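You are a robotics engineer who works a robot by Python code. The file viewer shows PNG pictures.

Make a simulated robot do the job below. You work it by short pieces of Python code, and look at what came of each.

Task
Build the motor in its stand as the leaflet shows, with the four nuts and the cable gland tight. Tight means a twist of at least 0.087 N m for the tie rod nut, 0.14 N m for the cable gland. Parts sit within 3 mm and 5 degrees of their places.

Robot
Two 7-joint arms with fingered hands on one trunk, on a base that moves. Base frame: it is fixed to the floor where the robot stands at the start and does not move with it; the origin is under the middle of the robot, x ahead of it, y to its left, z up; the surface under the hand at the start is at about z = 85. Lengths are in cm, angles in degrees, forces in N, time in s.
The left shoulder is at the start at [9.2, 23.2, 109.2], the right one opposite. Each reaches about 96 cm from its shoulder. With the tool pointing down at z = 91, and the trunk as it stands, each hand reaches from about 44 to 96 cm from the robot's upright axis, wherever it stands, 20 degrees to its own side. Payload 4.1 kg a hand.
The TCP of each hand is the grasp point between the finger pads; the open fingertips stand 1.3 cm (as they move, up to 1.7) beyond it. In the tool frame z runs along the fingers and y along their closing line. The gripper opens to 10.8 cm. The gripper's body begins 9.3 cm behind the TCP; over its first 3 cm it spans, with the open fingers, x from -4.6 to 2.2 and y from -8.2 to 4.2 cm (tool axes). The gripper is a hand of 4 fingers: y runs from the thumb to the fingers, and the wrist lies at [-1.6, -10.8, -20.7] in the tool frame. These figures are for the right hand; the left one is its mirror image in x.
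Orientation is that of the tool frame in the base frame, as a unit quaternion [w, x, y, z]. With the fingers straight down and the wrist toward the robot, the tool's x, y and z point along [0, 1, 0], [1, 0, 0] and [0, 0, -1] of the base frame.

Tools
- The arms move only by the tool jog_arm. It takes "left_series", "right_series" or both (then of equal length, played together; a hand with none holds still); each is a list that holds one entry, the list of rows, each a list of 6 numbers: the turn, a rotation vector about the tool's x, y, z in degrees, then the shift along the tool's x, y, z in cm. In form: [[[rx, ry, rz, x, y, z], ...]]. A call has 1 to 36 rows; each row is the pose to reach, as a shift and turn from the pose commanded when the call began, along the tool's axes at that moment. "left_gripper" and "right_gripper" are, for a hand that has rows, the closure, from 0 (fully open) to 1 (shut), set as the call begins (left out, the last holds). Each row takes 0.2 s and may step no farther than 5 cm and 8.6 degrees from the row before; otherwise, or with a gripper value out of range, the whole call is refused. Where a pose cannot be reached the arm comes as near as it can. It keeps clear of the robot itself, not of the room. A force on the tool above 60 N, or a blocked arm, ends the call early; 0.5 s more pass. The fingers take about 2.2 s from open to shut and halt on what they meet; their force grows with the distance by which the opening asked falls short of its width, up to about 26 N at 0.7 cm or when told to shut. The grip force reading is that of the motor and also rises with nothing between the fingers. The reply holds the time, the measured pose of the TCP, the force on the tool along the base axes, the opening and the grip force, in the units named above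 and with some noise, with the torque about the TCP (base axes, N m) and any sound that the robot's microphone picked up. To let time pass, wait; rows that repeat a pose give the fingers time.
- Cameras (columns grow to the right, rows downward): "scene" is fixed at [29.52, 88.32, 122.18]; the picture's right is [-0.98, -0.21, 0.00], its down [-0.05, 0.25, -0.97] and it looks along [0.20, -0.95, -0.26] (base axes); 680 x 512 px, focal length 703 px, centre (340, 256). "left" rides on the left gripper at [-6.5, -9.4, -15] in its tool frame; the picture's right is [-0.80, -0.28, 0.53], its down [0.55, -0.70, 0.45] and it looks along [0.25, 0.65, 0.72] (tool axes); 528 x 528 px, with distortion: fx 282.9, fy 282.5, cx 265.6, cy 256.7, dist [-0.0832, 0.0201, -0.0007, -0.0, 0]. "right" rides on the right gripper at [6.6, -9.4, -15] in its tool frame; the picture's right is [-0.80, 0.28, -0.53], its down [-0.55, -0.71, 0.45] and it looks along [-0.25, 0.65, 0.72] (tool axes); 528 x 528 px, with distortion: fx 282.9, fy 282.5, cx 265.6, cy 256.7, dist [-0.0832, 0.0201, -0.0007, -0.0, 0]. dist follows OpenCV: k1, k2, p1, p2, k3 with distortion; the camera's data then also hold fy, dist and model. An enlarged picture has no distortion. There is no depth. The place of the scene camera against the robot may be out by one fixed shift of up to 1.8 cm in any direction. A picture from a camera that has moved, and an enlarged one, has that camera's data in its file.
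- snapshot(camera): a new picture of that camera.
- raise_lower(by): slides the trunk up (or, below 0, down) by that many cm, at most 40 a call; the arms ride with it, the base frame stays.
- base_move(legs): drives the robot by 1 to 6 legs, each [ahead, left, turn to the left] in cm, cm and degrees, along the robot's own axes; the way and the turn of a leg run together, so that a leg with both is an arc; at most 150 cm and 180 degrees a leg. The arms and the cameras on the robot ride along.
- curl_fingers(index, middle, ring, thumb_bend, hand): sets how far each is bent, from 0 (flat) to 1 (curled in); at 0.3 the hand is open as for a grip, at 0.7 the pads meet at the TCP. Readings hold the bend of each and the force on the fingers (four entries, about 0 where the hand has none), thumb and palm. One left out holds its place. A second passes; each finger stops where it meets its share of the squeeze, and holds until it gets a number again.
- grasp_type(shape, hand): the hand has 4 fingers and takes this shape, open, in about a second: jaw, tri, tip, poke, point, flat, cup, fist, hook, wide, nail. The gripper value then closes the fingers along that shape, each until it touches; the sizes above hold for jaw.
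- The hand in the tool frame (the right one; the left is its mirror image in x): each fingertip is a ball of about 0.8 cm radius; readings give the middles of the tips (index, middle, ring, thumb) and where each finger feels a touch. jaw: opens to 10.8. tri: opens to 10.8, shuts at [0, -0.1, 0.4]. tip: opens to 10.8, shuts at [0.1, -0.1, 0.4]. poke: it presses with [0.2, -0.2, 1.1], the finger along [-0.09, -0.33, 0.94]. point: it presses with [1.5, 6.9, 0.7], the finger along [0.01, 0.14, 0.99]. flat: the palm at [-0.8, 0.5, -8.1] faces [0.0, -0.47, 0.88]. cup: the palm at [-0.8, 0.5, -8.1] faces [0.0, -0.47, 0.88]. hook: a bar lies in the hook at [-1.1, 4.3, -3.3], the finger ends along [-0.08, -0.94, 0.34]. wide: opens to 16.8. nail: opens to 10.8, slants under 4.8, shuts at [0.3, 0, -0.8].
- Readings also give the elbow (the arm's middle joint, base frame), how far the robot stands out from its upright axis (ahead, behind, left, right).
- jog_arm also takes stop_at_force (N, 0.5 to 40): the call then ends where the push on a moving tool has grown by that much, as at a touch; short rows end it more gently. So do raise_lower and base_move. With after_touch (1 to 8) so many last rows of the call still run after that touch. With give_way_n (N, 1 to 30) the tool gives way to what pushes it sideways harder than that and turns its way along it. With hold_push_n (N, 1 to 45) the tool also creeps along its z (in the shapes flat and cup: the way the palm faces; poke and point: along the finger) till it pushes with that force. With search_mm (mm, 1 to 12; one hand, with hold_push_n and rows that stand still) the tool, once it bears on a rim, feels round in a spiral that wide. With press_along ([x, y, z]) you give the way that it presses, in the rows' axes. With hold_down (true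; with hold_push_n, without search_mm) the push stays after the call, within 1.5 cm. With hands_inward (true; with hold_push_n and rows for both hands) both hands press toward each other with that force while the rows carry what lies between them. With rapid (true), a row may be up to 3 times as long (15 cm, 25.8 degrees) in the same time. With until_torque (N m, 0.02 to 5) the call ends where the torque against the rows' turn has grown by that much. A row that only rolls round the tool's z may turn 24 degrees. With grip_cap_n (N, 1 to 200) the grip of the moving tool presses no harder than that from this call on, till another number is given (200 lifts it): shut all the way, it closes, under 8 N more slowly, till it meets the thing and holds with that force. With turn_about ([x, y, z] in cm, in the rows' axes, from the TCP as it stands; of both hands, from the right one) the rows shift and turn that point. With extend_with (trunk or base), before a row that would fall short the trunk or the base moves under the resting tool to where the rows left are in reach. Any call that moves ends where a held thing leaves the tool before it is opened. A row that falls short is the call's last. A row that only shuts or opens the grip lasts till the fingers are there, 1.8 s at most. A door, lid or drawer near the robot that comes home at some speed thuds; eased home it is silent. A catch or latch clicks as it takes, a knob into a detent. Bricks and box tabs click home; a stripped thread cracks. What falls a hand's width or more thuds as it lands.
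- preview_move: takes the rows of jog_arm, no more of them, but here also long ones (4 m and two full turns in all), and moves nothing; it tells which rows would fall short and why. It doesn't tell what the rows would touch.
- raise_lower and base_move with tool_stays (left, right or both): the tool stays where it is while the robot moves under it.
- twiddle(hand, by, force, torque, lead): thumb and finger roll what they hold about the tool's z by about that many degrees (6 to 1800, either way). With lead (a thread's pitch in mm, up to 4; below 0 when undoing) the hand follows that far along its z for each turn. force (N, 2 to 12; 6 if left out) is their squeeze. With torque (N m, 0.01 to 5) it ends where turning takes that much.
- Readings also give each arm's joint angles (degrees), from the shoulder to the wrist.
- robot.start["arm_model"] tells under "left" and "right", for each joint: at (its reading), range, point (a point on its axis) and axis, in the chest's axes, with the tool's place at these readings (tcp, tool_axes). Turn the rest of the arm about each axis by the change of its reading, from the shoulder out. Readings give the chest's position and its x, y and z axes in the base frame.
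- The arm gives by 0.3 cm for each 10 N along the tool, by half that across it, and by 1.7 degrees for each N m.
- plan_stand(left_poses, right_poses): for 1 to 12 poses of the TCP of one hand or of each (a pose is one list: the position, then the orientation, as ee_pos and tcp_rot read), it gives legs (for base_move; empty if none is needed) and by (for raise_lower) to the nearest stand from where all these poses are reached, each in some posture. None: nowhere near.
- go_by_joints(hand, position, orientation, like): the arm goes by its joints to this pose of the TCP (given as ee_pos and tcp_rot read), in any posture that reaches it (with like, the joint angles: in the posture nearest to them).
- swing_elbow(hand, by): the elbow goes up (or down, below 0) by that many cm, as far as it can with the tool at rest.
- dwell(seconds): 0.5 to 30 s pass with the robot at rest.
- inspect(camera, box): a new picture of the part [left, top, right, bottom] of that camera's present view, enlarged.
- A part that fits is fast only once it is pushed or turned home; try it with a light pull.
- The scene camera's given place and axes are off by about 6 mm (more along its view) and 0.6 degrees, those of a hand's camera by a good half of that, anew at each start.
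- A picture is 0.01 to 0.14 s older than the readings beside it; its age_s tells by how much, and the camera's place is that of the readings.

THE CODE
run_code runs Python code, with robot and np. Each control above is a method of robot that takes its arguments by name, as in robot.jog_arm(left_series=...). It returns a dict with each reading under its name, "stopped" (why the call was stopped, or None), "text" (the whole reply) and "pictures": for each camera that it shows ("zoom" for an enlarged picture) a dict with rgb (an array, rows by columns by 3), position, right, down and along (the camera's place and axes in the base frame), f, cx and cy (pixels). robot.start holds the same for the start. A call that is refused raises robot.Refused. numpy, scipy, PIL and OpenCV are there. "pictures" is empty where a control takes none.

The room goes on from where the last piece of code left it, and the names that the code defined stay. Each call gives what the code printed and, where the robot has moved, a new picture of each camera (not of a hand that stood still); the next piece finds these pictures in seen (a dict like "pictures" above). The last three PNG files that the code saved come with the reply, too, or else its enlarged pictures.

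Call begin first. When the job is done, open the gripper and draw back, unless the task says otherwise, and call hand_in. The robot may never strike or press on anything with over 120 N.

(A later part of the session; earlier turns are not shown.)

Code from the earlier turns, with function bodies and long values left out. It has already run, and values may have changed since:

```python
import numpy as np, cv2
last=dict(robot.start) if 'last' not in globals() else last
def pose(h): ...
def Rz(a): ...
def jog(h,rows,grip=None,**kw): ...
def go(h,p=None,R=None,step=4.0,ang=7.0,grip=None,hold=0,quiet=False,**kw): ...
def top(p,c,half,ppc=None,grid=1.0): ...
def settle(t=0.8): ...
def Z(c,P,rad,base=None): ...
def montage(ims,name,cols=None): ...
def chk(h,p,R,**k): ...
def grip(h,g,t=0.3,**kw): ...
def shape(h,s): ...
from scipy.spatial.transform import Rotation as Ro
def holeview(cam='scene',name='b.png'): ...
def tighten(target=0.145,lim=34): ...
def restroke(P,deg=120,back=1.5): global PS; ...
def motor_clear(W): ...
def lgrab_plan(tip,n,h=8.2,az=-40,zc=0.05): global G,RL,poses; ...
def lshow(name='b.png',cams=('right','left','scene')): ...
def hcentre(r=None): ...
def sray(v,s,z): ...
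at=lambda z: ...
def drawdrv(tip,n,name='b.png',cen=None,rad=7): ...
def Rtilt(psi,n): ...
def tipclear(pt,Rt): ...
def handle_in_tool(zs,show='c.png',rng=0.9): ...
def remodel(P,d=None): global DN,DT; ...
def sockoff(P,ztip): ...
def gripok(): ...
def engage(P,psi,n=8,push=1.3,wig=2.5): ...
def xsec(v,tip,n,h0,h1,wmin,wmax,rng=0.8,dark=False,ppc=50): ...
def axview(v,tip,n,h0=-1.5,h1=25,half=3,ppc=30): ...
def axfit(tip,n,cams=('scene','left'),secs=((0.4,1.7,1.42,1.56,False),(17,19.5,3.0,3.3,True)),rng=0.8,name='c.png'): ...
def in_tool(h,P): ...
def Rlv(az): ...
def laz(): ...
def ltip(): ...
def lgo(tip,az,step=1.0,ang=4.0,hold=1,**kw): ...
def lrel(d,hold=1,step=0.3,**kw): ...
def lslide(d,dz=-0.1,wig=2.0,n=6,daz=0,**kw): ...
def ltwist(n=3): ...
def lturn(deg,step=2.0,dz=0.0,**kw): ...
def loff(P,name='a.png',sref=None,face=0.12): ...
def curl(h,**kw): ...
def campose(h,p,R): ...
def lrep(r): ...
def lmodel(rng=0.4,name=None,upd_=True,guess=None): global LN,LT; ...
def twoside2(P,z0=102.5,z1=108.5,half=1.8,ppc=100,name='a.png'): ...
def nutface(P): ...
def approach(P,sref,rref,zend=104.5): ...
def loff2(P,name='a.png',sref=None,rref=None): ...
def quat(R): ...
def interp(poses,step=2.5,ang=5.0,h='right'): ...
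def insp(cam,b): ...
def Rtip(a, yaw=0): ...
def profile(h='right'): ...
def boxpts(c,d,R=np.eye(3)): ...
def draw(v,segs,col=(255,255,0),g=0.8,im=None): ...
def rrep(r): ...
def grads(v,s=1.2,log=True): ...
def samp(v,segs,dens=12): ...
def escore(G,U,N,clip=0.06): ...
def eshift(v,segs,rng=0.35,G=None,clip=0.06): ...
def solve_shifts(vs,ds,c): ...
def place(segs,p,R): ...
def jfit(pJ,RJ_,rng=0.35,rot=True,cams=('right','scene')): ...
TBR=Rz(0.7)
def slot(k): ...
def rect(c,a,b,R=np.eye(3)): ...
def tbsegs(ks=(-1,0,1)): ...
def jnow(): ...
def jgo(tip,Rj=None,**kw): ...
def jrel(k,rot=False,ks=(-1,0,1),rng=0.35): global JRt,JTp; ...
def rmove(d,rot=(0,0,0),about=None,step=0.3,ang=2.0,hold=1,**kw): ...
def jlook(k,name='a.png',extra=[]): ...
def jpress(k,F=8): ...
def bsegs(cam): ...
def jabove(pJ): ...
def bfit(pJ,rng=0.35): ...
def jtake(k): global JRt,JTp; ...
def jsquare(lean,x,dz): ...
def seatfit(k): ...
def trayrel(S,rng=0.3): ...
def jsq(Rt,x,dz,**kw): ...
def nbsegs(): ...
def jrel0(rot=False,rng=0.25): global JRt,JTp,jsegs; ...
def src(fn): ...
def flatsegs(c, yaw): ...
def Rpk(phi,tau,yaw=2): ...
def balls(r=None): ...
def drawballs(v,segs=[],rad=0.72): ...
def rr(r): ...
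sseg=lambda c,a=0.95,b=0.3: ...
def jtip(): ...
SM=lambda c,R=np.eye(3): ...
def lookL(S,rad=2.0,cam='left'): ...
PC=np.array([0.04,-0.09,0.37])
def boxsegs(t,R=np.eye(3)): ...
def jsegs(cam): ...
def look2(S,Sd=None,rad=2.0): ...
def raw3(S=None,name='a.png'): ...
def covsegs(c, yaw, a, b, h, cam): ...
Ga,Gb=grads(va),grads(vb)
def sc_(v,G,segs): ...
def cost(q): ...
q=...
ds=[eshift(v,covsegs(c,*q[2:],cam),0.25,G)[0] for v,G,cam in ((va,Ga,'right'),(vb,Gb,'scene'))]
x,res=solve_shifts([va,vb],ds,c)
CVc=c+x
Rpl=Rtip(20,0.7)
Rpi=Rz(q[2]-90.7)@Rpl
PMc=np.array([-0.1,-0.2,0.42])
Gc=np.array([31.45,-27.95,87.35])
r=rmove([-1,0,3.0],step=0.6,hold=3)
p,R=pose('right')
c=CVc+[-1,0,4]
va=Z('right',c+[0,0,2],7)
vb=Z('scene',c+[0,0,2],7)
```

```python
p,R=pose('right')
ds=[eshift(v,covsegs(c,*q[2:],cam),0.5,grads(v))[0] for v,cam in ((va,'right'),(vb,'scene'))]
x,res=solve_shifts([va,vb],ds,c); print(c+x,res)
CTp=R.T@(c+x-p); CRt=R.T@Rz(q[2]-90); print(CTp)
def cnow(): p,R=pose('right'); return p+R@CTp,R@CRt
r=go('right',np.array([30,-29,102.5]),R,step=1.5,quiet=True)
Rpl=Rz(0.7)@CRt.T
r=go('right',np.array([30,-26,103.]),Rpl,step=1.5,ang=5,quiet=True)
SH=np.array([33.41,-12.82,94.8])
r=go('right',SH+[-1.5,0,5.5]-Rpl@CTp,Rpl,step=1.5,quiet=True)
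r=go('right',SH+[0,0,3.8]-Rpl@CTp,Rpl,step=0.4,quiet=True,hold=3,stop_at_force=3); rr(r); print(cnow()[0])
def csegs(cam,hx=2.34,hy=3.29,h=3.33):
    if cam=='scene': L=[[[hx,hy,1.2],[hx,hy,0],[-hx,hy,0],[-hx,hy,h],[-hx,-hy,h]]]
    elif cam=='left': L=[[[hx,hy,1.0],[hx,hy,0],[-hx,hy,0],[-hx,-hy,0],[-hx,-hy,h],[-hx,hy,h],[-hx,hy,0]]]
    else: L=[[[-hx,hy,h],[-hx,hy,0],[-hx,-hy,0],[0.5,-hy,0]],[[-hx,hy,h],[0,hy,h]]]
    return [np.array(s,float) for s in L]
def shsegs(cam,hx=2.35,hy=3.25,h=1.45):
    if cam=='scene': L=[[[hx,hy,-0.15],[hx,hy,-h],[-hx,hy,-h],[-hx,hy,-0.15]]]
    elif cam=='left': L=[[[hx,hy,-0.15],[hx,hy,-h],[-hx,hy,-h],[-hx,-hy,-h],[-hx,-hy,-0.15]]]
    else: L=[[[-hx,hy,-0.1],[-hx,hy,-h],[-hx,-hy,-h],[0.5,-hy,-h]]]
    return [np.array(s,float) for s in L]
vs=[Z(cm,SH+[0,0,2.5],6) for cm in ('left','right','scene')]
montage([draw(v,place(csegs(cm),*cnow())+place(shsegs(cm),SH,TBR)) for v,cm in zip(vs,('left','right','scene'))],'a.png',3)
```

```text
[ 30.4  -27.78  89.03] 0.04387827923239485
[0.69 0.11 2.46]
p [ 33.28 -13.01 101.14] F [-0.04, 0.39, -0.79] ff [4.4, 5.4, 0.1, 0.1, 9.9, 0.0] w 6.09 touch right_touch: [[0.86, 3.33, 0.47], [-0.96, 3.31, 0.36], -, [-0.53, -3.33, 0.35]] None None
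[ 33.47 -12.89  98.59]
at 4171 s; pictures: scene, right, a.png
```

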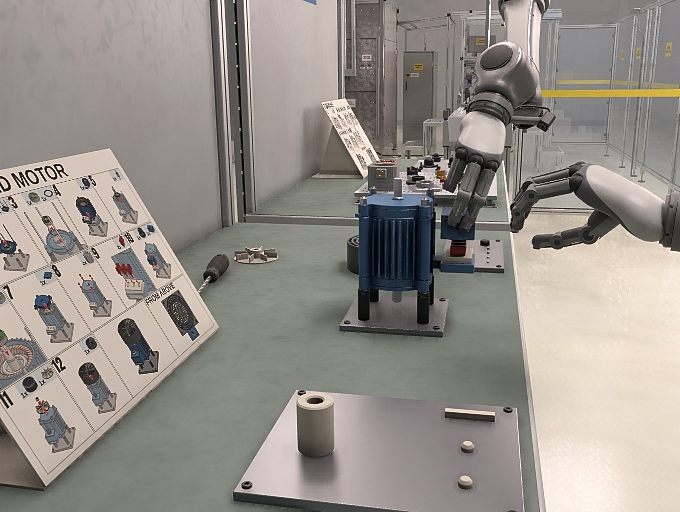

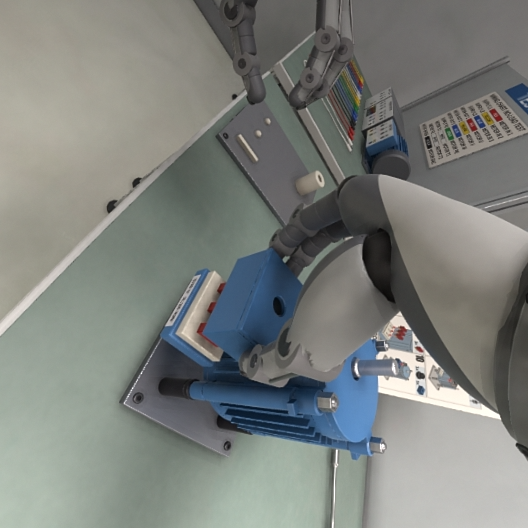

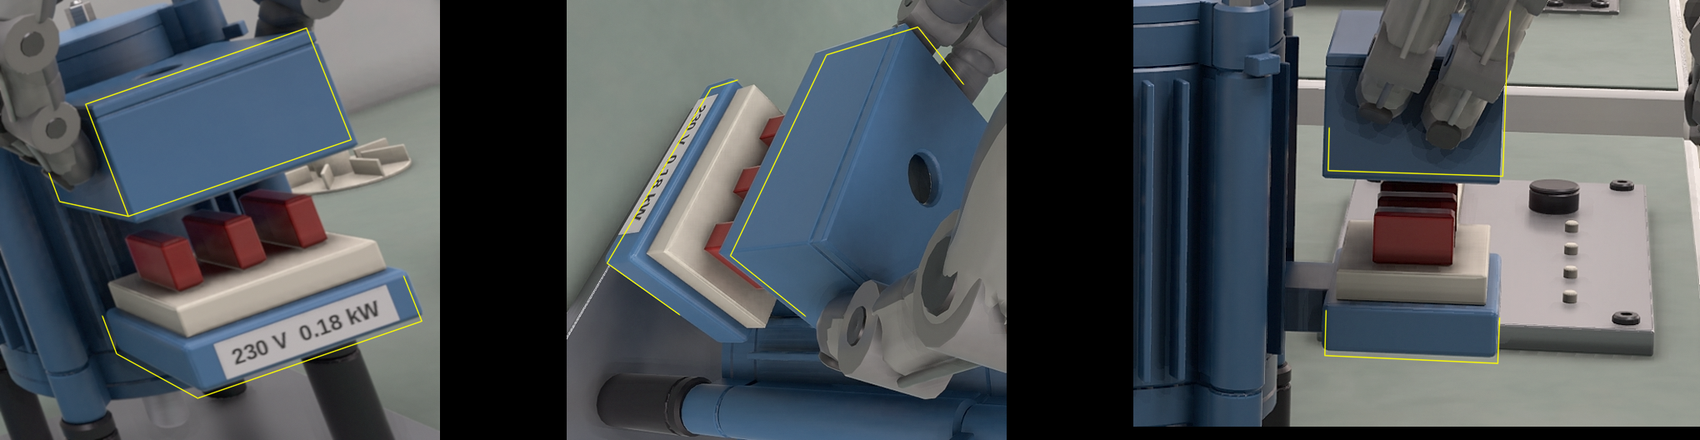

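```python
r=rmove([-0.1,0.05,-2.2],step=0.25,hold=4,stop_at_force=3); rr(r); print(cnow()[0])
def covfit():
    cams=('left','right','scene'); vs=[Z(cm,SH+[0,0,1.5],5.2) for cm in cams]; c,Rc=cnow(); ims=[]; D=[]; 
    Gs=[grads(v) for v in vs]
    def ev(rv,segf,c0,R0,rg):
        R=Ro.from_rotvec(np.radians(rv)).as_matrix()@R0
        return R,[eshift(v,place(segf(cm),c0,R),rg,G) for v,cm,G in zip(vs,cams,Gs)]
    res=[]
    for segf,c0,R0 in ((csegs,c,Rc),(lambda cm:shsegs(cm,2.34,3.29,1.25),SH,TBR)):
        rv=np.zeros(3)
        for st in (1,0.5):
            for ax in (2,0,1):
                cand=[rv+np.eye(3)[ax]*k*st for k in (-1,0,1)]; sc=[sum(o[1] for o in ev(c_,segf,c0,R0,0.35)[1]) for c_ in cand]; rv=cand[int(np.argmax(sc))]
        R,out=ev(rv,segf,c0,R0,0.35); res.append((segf,c0,R,out)); print('rot',np.degrees(Ro.from_matrix(R).as_rotvec()).round(1),[o[0].round(2) for o in out],[round(o[1],3) for o in out])
    x,rs=solve_shifts(vs,[a[0]-b[0] for a,b in zip(res[0][3],res[1][3])],SH); print('cover-shelf',(c+x-SH).round(2),round(rs,2))
    for i,(v,cm) in enumerate(zip(vs,cams)):
        ims.append(draw(v,sum([place(f(cm),c0+o[i][0],R) for f,c0,R,o in res],[])))
    montage(ims,'a.png',3); return c+x-SH
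e=covfit()
```

```text
p [ 33.04 -12.84  99.02] F [-0.03, -0.09, -0.89] ff [4.2, 4.8, 0.0, 0.1, 9.0, 0.0] w 6.08 touch right_touch: [[0.93, 3.25, 0.36], [-0.94, 3.26, 0.38], -, [-0.4, -3.31, 0.29]] None None
[ 33.24 -12.72  96.47]
rot [0.1 0.5 1.7] [array([ 0.01, -0.11, -0.15]), array([-0.09,  0.01, -0.06]), array([ 0.26,  0.07, -0.05])] [0.241, 0.239, 0.208]
rot [-0.5 -0.5  0.2] [array([ 0.  , -0.11,  0.03]), array([-0.17,  0.09, -0.04]), array([0.07, 0.01, 0.02])] [0.245, 0.245, 0.245]
cover-shelf [-0.01  0.07  1.51] 0.1
at 4174 s; pictures: scene, right, a.png
```

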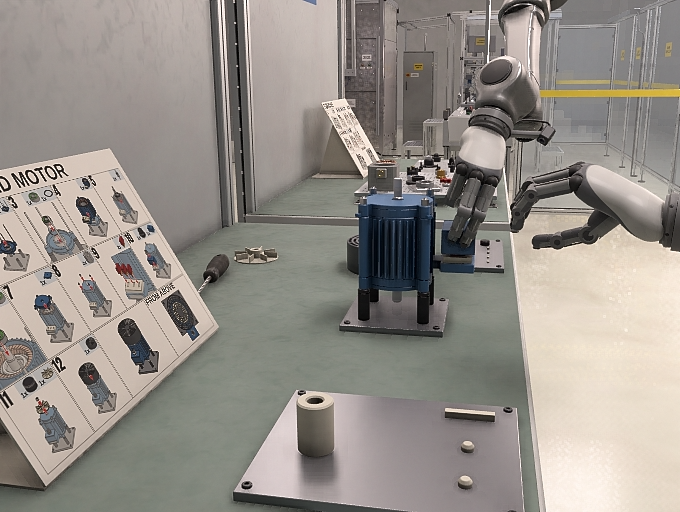

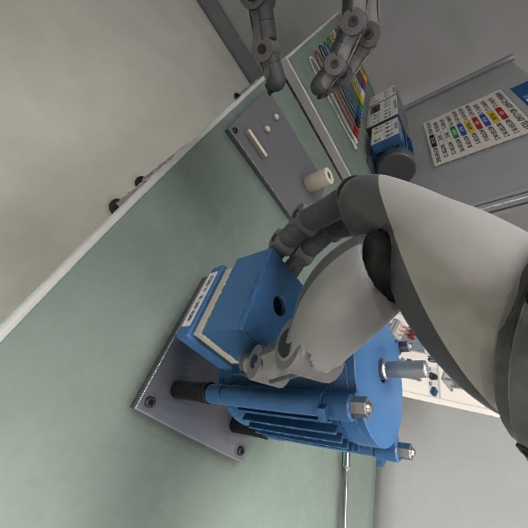

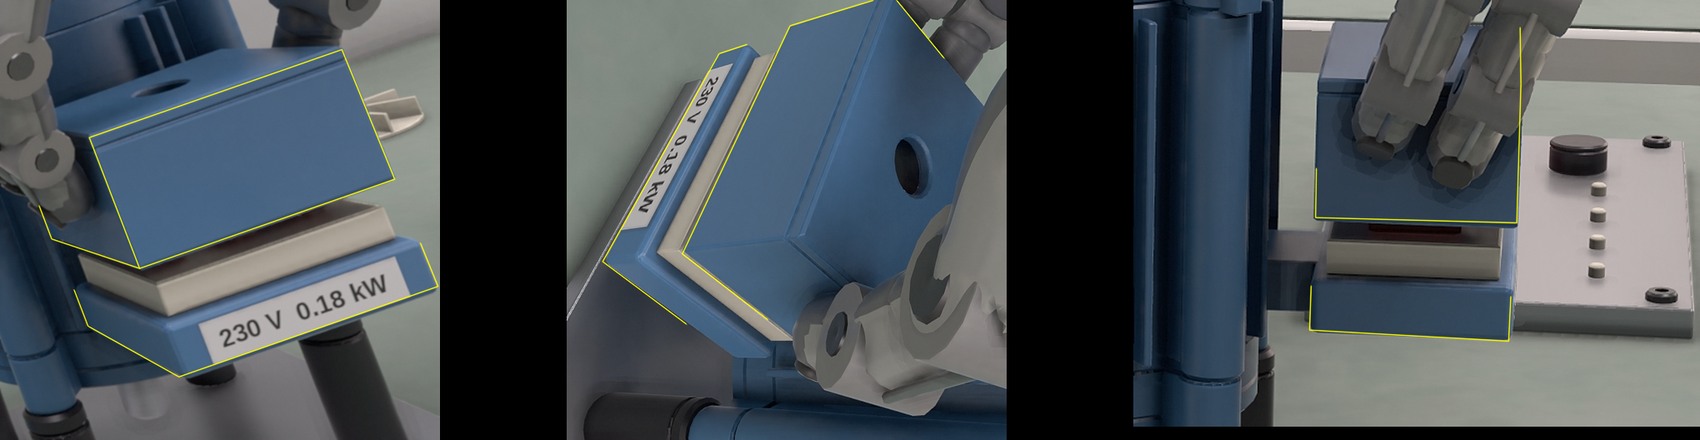

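```python
r=rmove([0,-0.05,-0.3],rot=(0,-0.3,-1.2),about=CTp,step=0.1,hold=3); rr(r); print(cnow()[0]-SH)
r=rmove([0,0,-1.5],step=0.08,hold=0,stop_at_force=4); rr(r); print(cnow()[0]-SH)
r=settle(0.6); rr(r); print(r['right_torque'])
vs=[Z(cm,SH+[0,0,1.2],5) for cm in ('left','right','scene')]
montage([draw(v,[]) for v in vs],'a.png',3)
```

```text
p [ 32.98 -12.92  98.61] F [-0.16, -0.15, -0.81] ff [4.4, 4.6, 0.0, 0.0, 9.0, 0.1] w 6.09 touch right_touch: [[0.96, 3.25, 0.46], [-0.88, 3.27, 0.39], -, [-0.42, -3.28, 0.28]] None None
[-0.22  0.01  1.26]
p [ 33.08 -12.83  97.65] F None ff [5.1, 5.0, 0.0, 0.1, 10.3, 0.0] w 5.43 touch right_touch: [[0.91, 3.31, 0.42], [-0.87, 3.3, 0.41], -, [-0.26, -3.28, 0.32]] stopped in row 17 (right hand): the force on the tool changed by as much as was asked; the commanded pose now lies on the row's line, as far along as the tool got snap
[-0.12  0.11  0.3 ]
p [ 33.08 -12.83  97.65] F [-0.61, -0.45, 1.34] ff [5.2, 5.0, 0.1, 0.1, 10.2, 0.1] w 5.43 touch right_touch: [[0.9, 3.36, 0.38], [-0.93, 3.33, 0.34], -, [-0.26, -3.29, 0.3]] None None
[-0.02, -0.01, -0.01]
at 4181 s; pictures: scene, right, a.png
```

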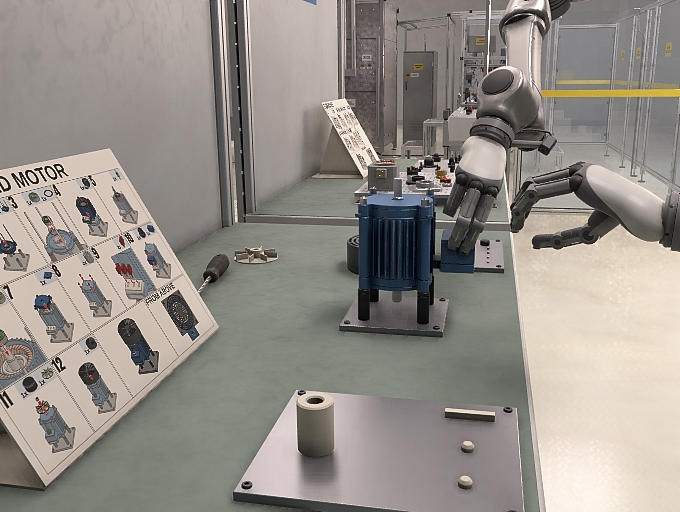

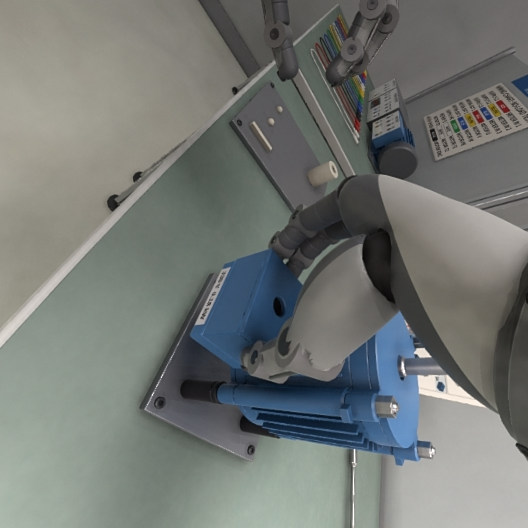

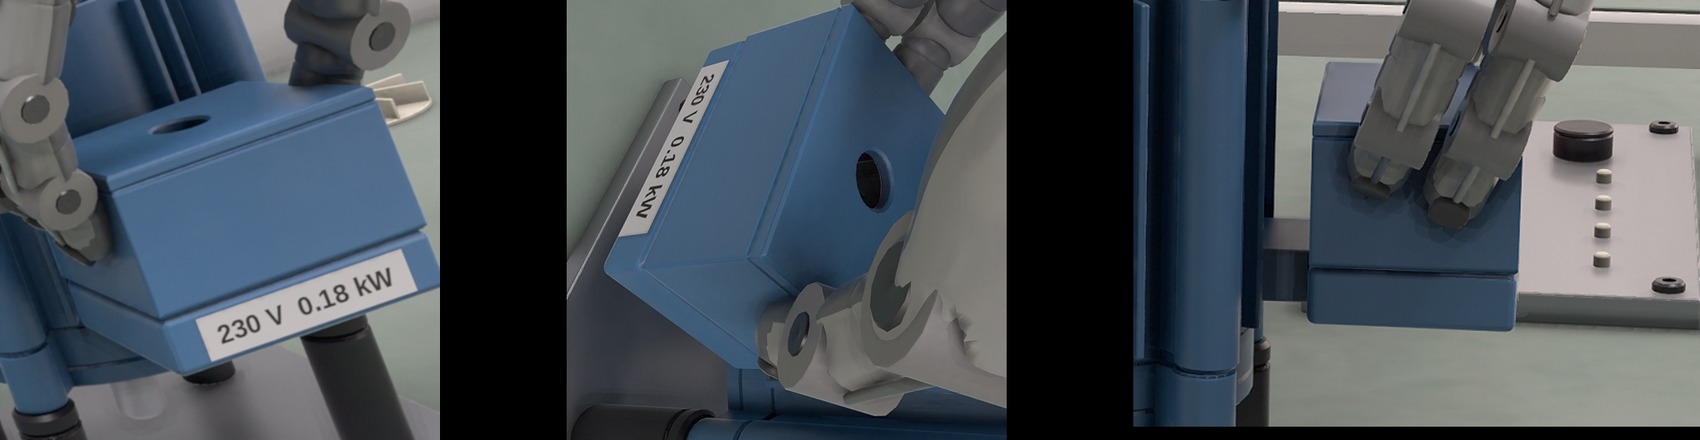

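```python
r=jog('right',[[0]*6]*5,grip=0.25); rr(r)
r=rmove([-0.6,0,3],step=0.6,hold=0); r=rmove([-2.5,0,4],step=1.0,hold=1)
HC=np.array([33.41,-12.82,98.15])
vs=[Z(cm,HC-[0,0,1.5],5) for cm in ('left','right','scene')]; ims=[draw(v,[]) for v in vs]
vh=vs[1]
GL=np.array([35.1,-60.0,88.0])
r=go('right',np.array([31,-40,104.]),Rpk(0,0,45),step=3,ang=7,quiet=True)
r=go('right',np.array([35,-64,98.]),Rpk(10,0,0),step=3,ang=7,quiet=True,hold=2)
g1=Z('right',GL,2.6); g2=Z('scene',GL,2.6)
montage(ims+[draw(g1,[],g=0.55),draw(g2,[],g=0.55),top(vh,HC,3.5,ppc=70)],'a.png',3)
```

```text
p [ 33.11 -12.84  97.62] F [-0.23, -0.1, 0.38] ff [0.1, 0.0, 0.0, 0.1, 0.0, 0.0] w 8.25 touch  None None
at 4192 s; pictures: scene, right, a.png
```

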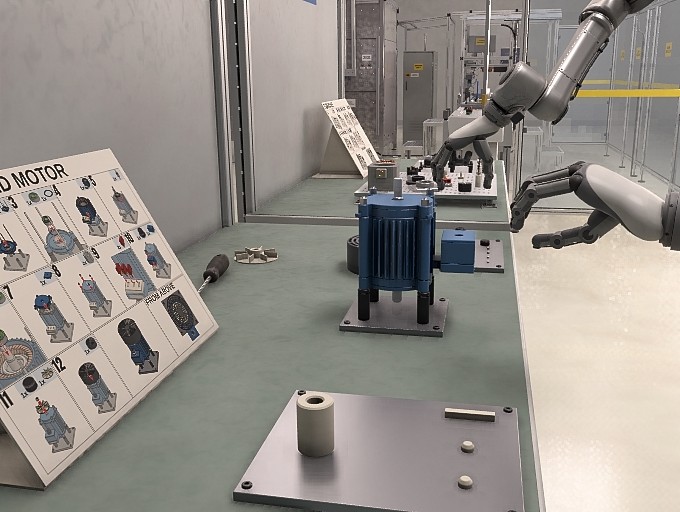

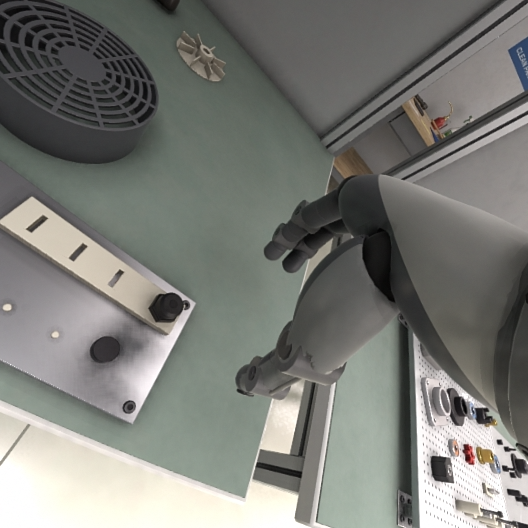

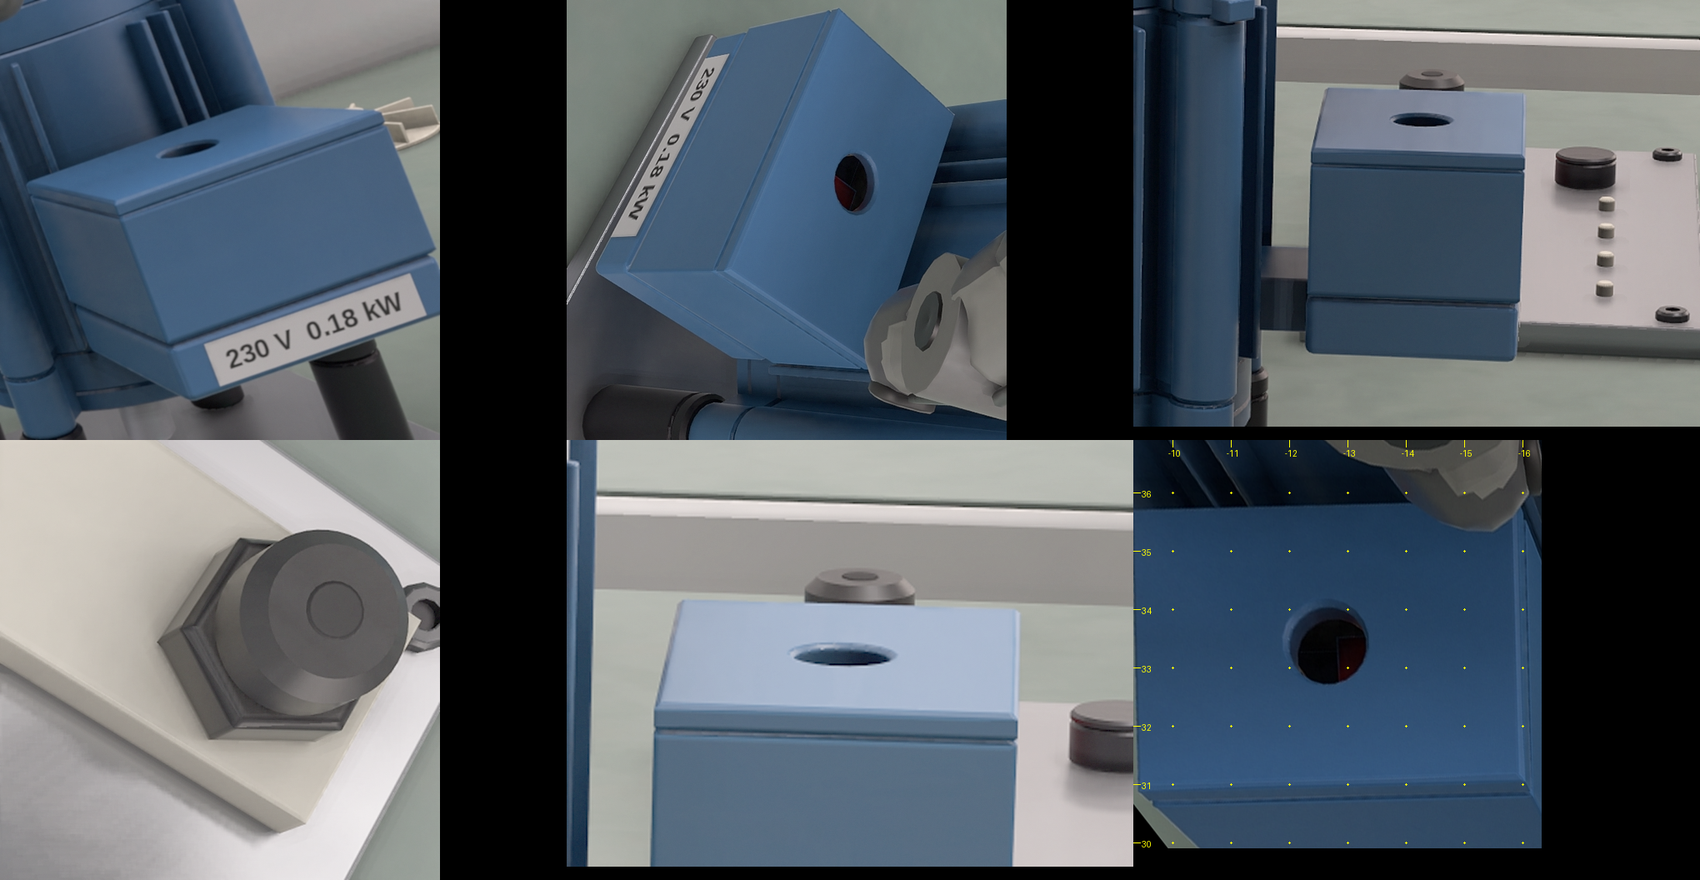

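```python
Rg0=Rtip(30,0)
print(chk('right',GL+[0,0,0.3],Rg0))
r=go('right',np.array([34,-57,96.]),Rg0,step=2.5,ang=7,quiet=True,hold=2)
g2=Z('right',GL,2.6)
def glsegs(c,ang,v,rh=1.27,hh=0.86,rd=1.0,hd=1.72,rt=0.72,ht=2.05,stem=0):
    cam=np.array(v['position']); d=cam-c; az=np.arctan2(d[1],d[0])
    A=np.radians(ang+30+60*np.arange(7)); H=np.c_[rh*np.cos(A),rh*np.sin(A),np.zeros(7)]
    L=[]
    for i in range(6):
        m=np.radians(ang+60+60*i)
        if np.cos(m-az)>0.05: L+= [H[i:i+2],H[i:i+2]+[0,0,hh]]
    t=np.linspace(0,2*np.pi,33); L.append(np.c_[rt*np.cos(t),rt*np.sin(t),np.full(33,ht)])
    t=az+np.linspace(-1.5,1.5,17); L.append(np.c_[rd*np.cos(t),rd*np.sin(t),np.full(17,hd)])
    return [s+c for s in L]
montage([top(g1,np.array([35.1,-60,87.7]),2.2,ppc=110),top(g2,np.array([35.1,-60,87.7]),2.2,ppc=110),draw(g1,glsegs(np.array([35.1,-60,86.85]),0,g1),g=0.55),draw(g2,glsegs(np.array([35.1,-60,86.85]),0,g2),g=0.55)],'a.png',2)
```

```text
chk [ 35.1 -60.   88.3] q [ 36.  67. -79.  74. -17.  29.  28.] e0.00 m68 minz 86.0 elbow [ -1. -76. 126.]
True
at 4195 s; pictures: scene, right, a.png
```

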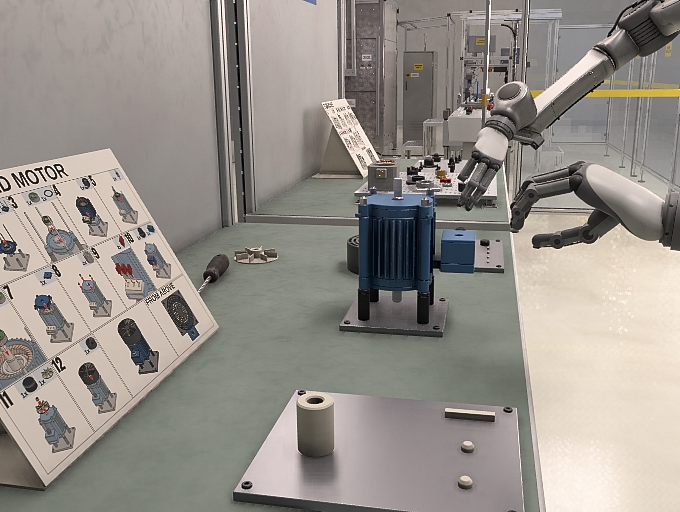

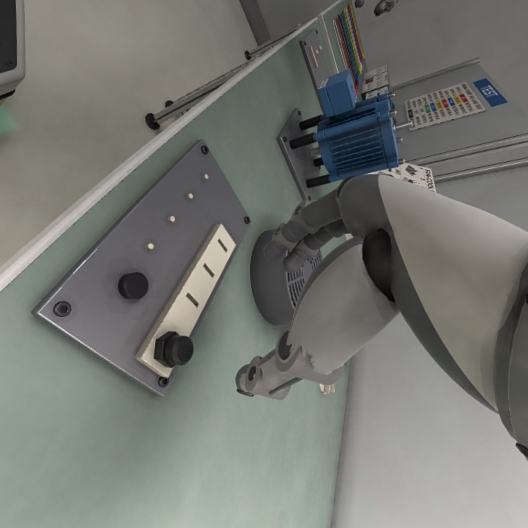

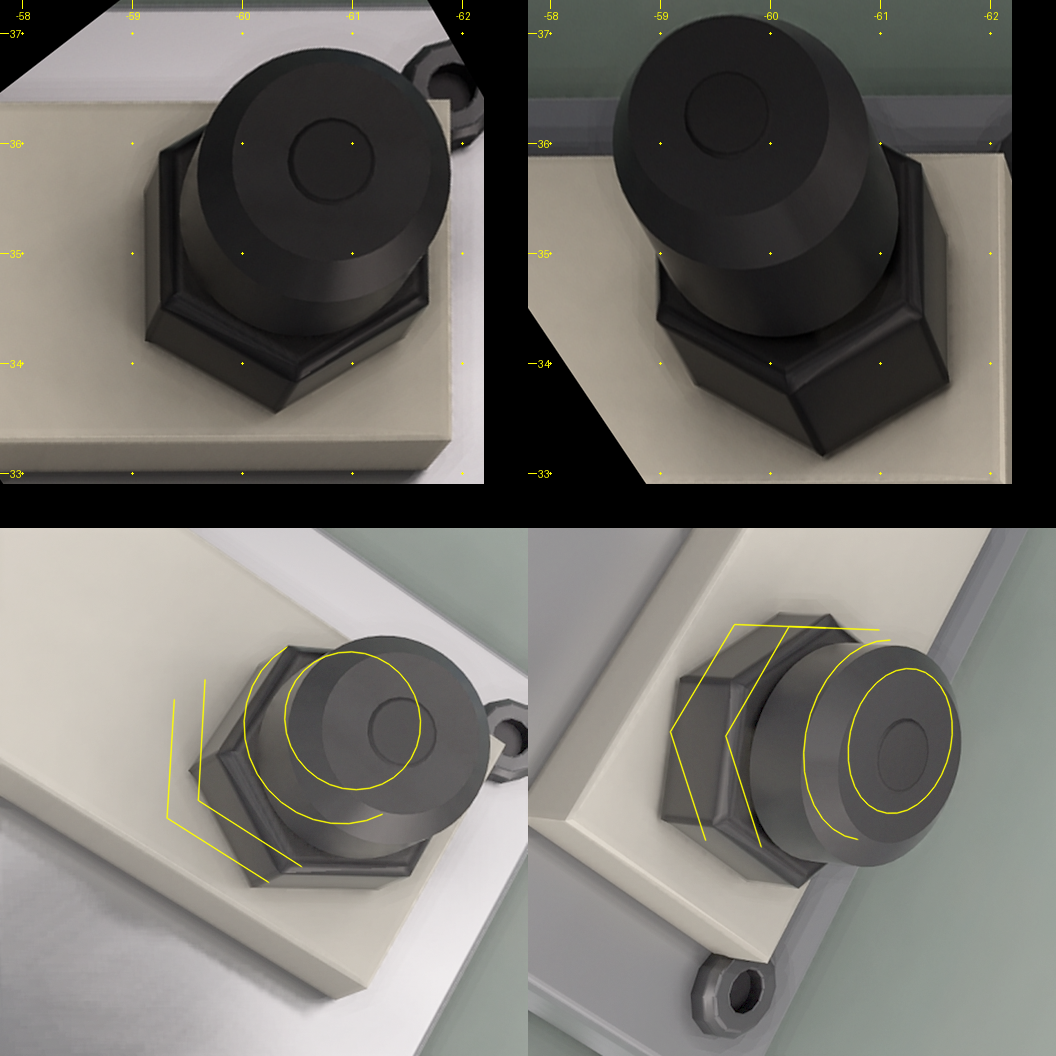

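```python
for yw in (-70,-60,-30,0,30,60,70):
    print(yw,end=' '); chk('right',HC+[0,0,1.3],Rtip(32,yw))
GL=np.array([35.15,-60.33,86.8])
r=shape('right','tip'); r=grip('right',0.68,grip_cap_n=5)
Rg0=Rtip(32,0)
r=go('right',GL+[0,0,3.6]-Rg0@PC,Rg0,step=1.0,quiet=True,hold=3); print(balls())
g2=Z('right',GL+[0,0,2],3.6)
def glsegs(c,ang,v,rh=1.39,hh=0.9,rd=1.08,hd=1.8,rt=0.85,ht=2.15):
    cam=np.array(v['position']); d=cam-c; az=np.arctan2(d[1],d[0])
    A=np.radians(ang+30+60*np.arange(7)); H=np.c_[rh*np.cos(A),rh*np.sin(A),np.zeros(7)]
    L=[]
    for i in range(6):
        m=np.radians(ang+60+60*i)
        if np.cos(m-az)>0.05: L+= [H[i:i+2],H[i:i+2]+[0,0,hh]]
    t=np.linspace(0,2*np.pi,33); L.append(np.c_[rt*np.cos(t),rt*np.sin(t),np.full(33,ht)])
    t=az+np.linspace(-1.5,1.5,17); L.append(np.c_[rd*np.cos(t),rd*np.sin(t),np.full(17,hd)])
    return [s+c for s in L]
montage([drawballs(g2,glsegs(GL,30,g2))],'a.png')
```

```text
-70 chk [ 33.41 -12.82  99.45] q [  85.   11. -109.   97.   39.  -87.   90.] e0.00 m28 minz 97.1 elbow [ 21. -38. 134.]
-60 chk [ 33.41 -12.82  99.45] q [  78.   15. -104.  100.   27.  -86.   79.] e0.00 m29 minz 97.1 elbow [ 21. -42. 130.]
-30 chk [ 33.41 -12.82  99.45] q [ 56.  24. -84. 106.   9. -70.  36.] e0.00 m38 minz 97.1 elbow [ 15. -51. 119.]
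0 chk [ 33.41 -12.82  99.45] q [  41.   23.  -46.   94. -136.   56.  137.] e0.00 m28 minz 97.1 elbow [ 10. -53. 113.]
30 chk [ 33.41 -12.82  99.45] q [ 58.  33. -73.  81. -80.  37.  89.] e0.00 m56 minz 97.1 elbow [ 16. -56. 123.]
60 chk [ 33.41 -12.82  99.45] q [ 67.  29. -85.  66. -47.  55.  43.] e0.00 m52 minz 97.1 elbow [ 19. -52. 127.]
70 chk [ 33.41 -12.82  99.45] q [ 69.  26. -88.  59. -43.  64.  33.] e0.00 m49 minz 97.1 elbow [ 19. -50. 127.]
grip 0.68 w 3.41 gf 0.0 ff [0.0, 0.0, 0.1, 0.0, 0.1, 0.0] tips [[-0.06, 2.55, 0.42], [-1.0, -0.39, -5.13], [-2.79, -0.69, -6.02], [-0.23, -2.57, 0.29]] F [0.7, -0.5, 0.2]
(array([ 35.25, -57.42,  90.37]), array([ 35.31, -62.54,  90.6 ]))
at 4201 s; pictures: scene, right, a.png
```

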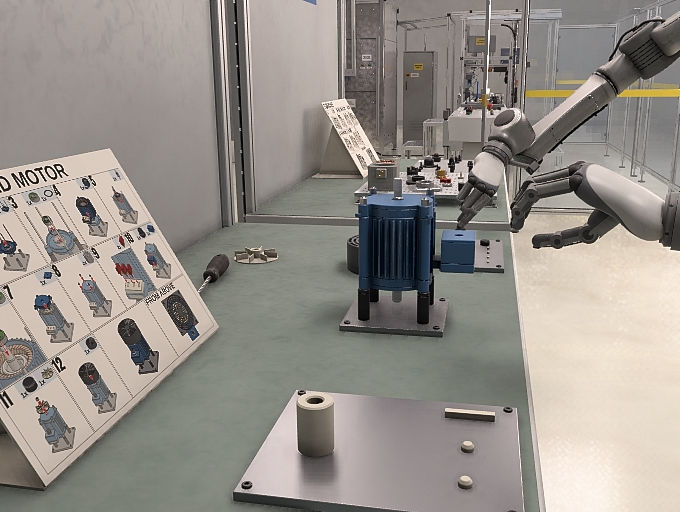

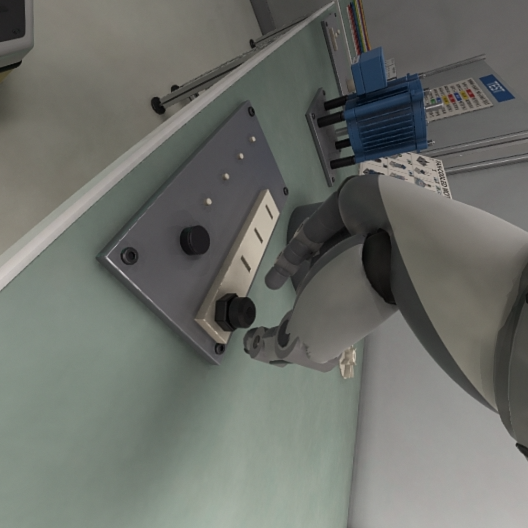

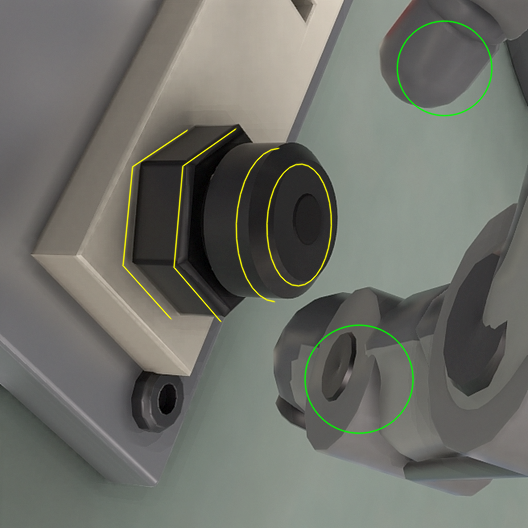

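```python
GL=np.array([35.12,-60.3,86.8])
r=go('right',GL+[0,-0.05,1.6]-Rg0@PC,Rg0,step=0.3,quiet=True,hold=2,stop_at_force=3); print(balls())
r=rmove([0,0,-0.9],step=0.08,hold=0,stop_at_force=2); r=settle(0.5); rr(r); print(balls())
g2=Z('right',GL+[0,0,1.2],3.6)
montage([drawballs(g2,glsegs(GL,30,g2)),drawballs(Z('scene',GL+[0,0,2.5],3))],'a.png')
```

```text
(array([ 35.05, -57.66,  88.39]), array([ 35.13, -62.78,  88.56]))
p [ 34.68 -60.33  88.16] F [0.06, 0.16, 0.73] ff [0.6, 0.0, 0.0, 0.1, 0.0, 0.0] w 3.42 touch right_touch: [[0.23, 2.71, 1.26], -, -, -] None None
(array([ 34.95, -57.78,  87.85]), array([ 35.03, -62.9 ,  88.02]))
at 4206 s; pictures: scene, right, a.png
```

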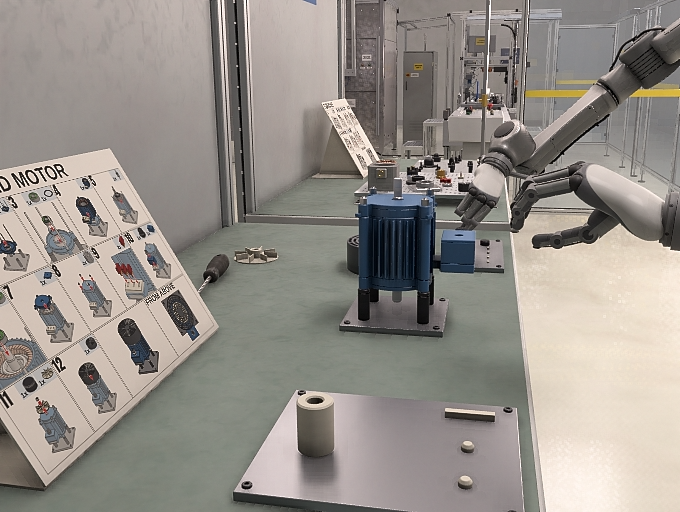

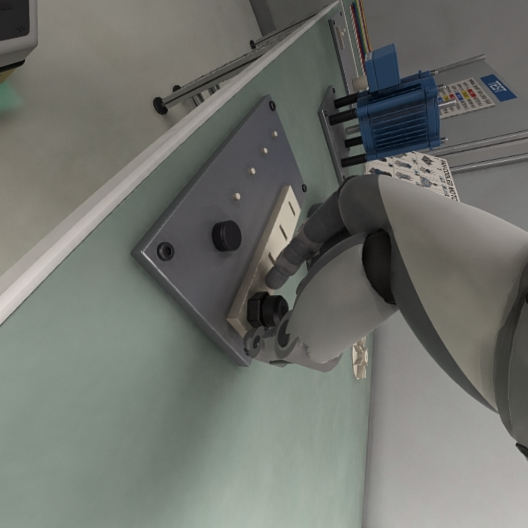

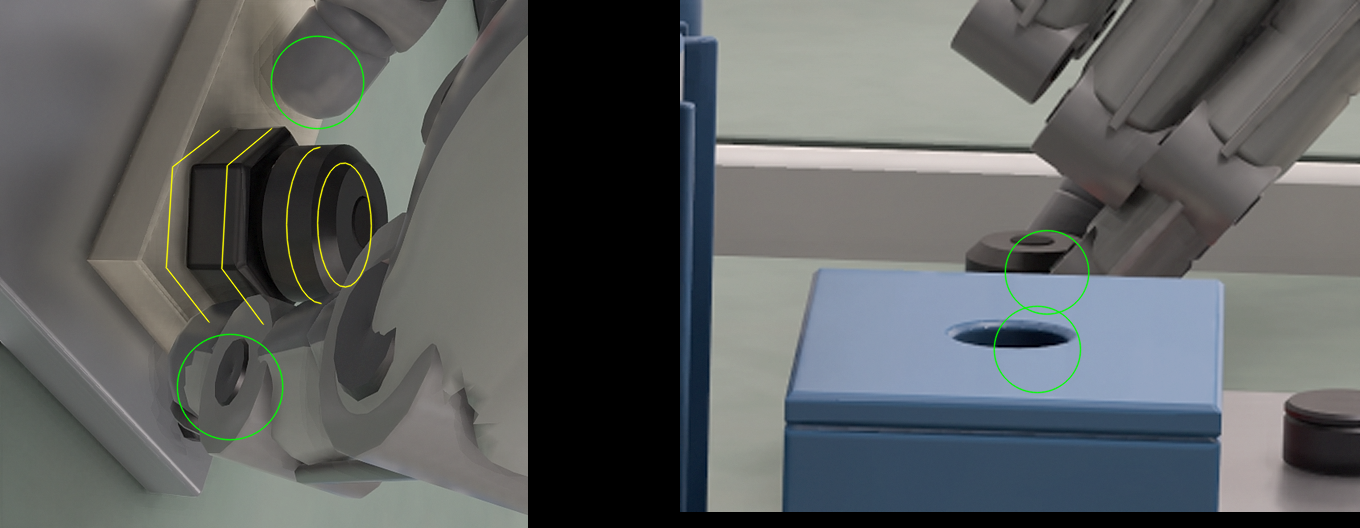

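```python
r=rmove([0.15,0.05,0.1],step=0.1,hold=3); print(balls())
r=jog('right',[[0]*6]*10,grip=0.93,grip_cap_n=6); rr(r)
r=settle(0.6); rr(r)
r=rmove([0,0,0.9],step=0.12,hold=3); rr(r)
r=rmove([0,0,3.5],step=0.5,hold=3); rr(r)
c=pose('right')[0]+pose('right')[1]@PC
montage([draw(Z('right',c,3),[],g=0.6),draw(Z('scene',c,3),[],g=0.6)],'a.png')
```

```text
(array([ 35.04, -57.83,  87.89]), array([ 35.12, -62.95,  88.06]))
p [ 34.76 -60.37  88.24] F [-0.05, -0.02, 0.92] ff [5.4, 0.1, 0.0, 0.0, 6.1, 0.0] w 1.8 touch right_touch: [[0.12, 1.26, 0.67], -, -, [0.04, -1.08, 0.57]] None None
p [ 34.75 -60.38  88.23] F [0.05, -0.3, 1.47] ff [5.7, 0.0, 0.0, 0.0, 6.2, 0.0] w 1.88 touch right_touch: [[0.11, 1.18, 0.58], -, -, [0.09, -1.25, 0.55]] None None
p [ 35.08 -60.51  89.18] F [-0.08, -0.1, -0.26] ff [5.3, 0.0, 0.0, 0.0, 5.3, 0.0] w 1.91 touch right_touch: [[0.06, 1.21, 0.66], -, -, [0.1, -1.19, 0.52]] None None
p [ 35.   -60.22  92.6 ] F [0.04, -0.04, -0.07] ff [5.0, 0.1, 0.0, 0.0, 5.1, 0.0] w 1.92 touch right_touch: [[0.1, 1.21, 0.66], -, -, [0.13, -1.2, 0.51]] None None
at 4216 s; pictures: scene, right, a.png
```

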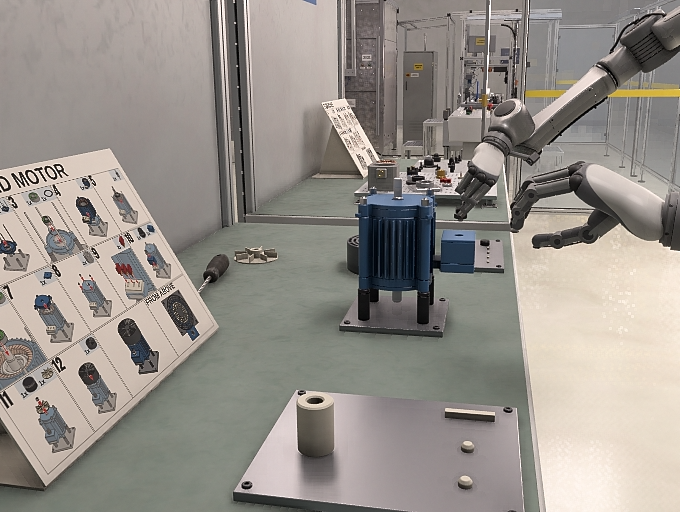

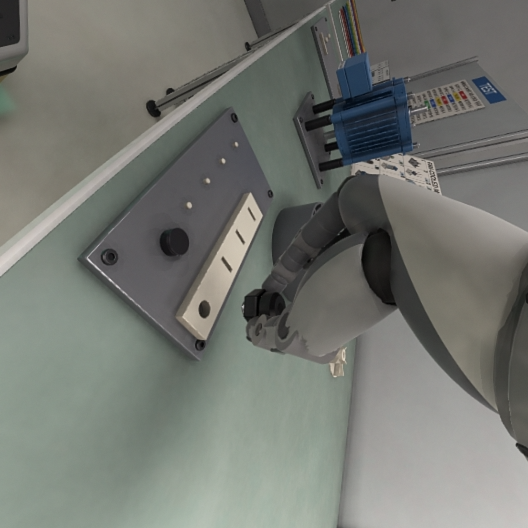

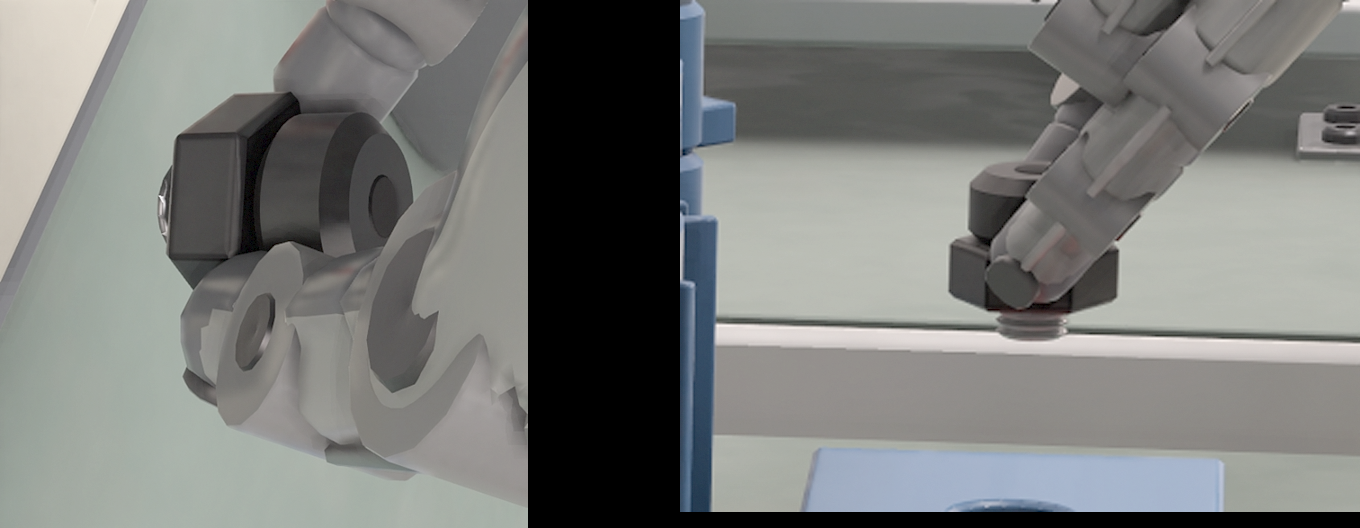

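```python
p,R=pose('right'); GT=np.array([0.11,0,0.58])+R.T@np.array([0,0,-0.72]); print(GT)
def gnow(): p,R=pose('right'); return p+R@GT
r=go('right',np.array([31,-45,101.]),Rg0,step=2,quiet=True)
r=go('right',HC+[-2,-6,5]-Rg0@GT,Rg0,step=2,quiet=True)
r=go('right',HC+[0,0,2.0]-Rg0@GT,Rg0,step=0.8,quiet=True,hold=3,stop_at_force=3); rr(r)
print(last['right_joint angles'])
def prevturn(a):
    R=pose('right')[1]; rows=[]; N=int(np.ceil(abs(a)/6))
    for i in range(N):
        rv=R.T@np.array([0,0,a*(i+1)/N]); Rr=Ro.from_rotvec(np.radians(rv)).as_matrix(); rows.append([float(x) for x in np.r_[rv,GT-Rr@GT]])
    print(a,robot.preview_move(right_series=[rows])['text'][:300])
prevturn(65); prevturn(-65)
vs=[Z(cm,HC+[0,0,1.5],3.2) for cm in ('left','right','scene')]
def holeseg(c,r=0.72): t=np.linspace(0,2*np.pi,33); return [np.c_[r*np.cos(t),r*np.sin(t),0*t]+c]
montage([draw(v,glsegs(gnow(),30,v)+holeseg(HC),g=0.6) for v in vs],'a.png',3)
```

```text
[ 0.49 -0.    1.19]
p [ 33.37 -12.64 101.28] F [-0.3, -0.01, -0.16] ff [4.9, 0.0, 0.0, 0.0, 4.7, 0.0] w 1.84 touch right_touch: [[0.24, 1.2, 0.63], -, -, [0.15, -1.06, 0.51]] None None
[95.3, 28.1, -129.1, 101.8, -18.2, -26.0, 86.2]
65 every row is in reach
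right fingertips at the last pose, as now bent (base frame): [[31.9, -12.1, 100.9], [32.6, -15.5, 107.2], [33.1, -14.5, 108.8], [35.0, -13.6, 101.1]]
-65 every row is in reach
right fingertips at the last pose, as now bent (base frame): [[35.0, -12.1, 100.9], [32.0, -10.5, 107.2], [32.4, -11.5, 108.9], [31.9, -13.5, 101.1]]
at 4226 s; pictures: scene, right, a.png
```

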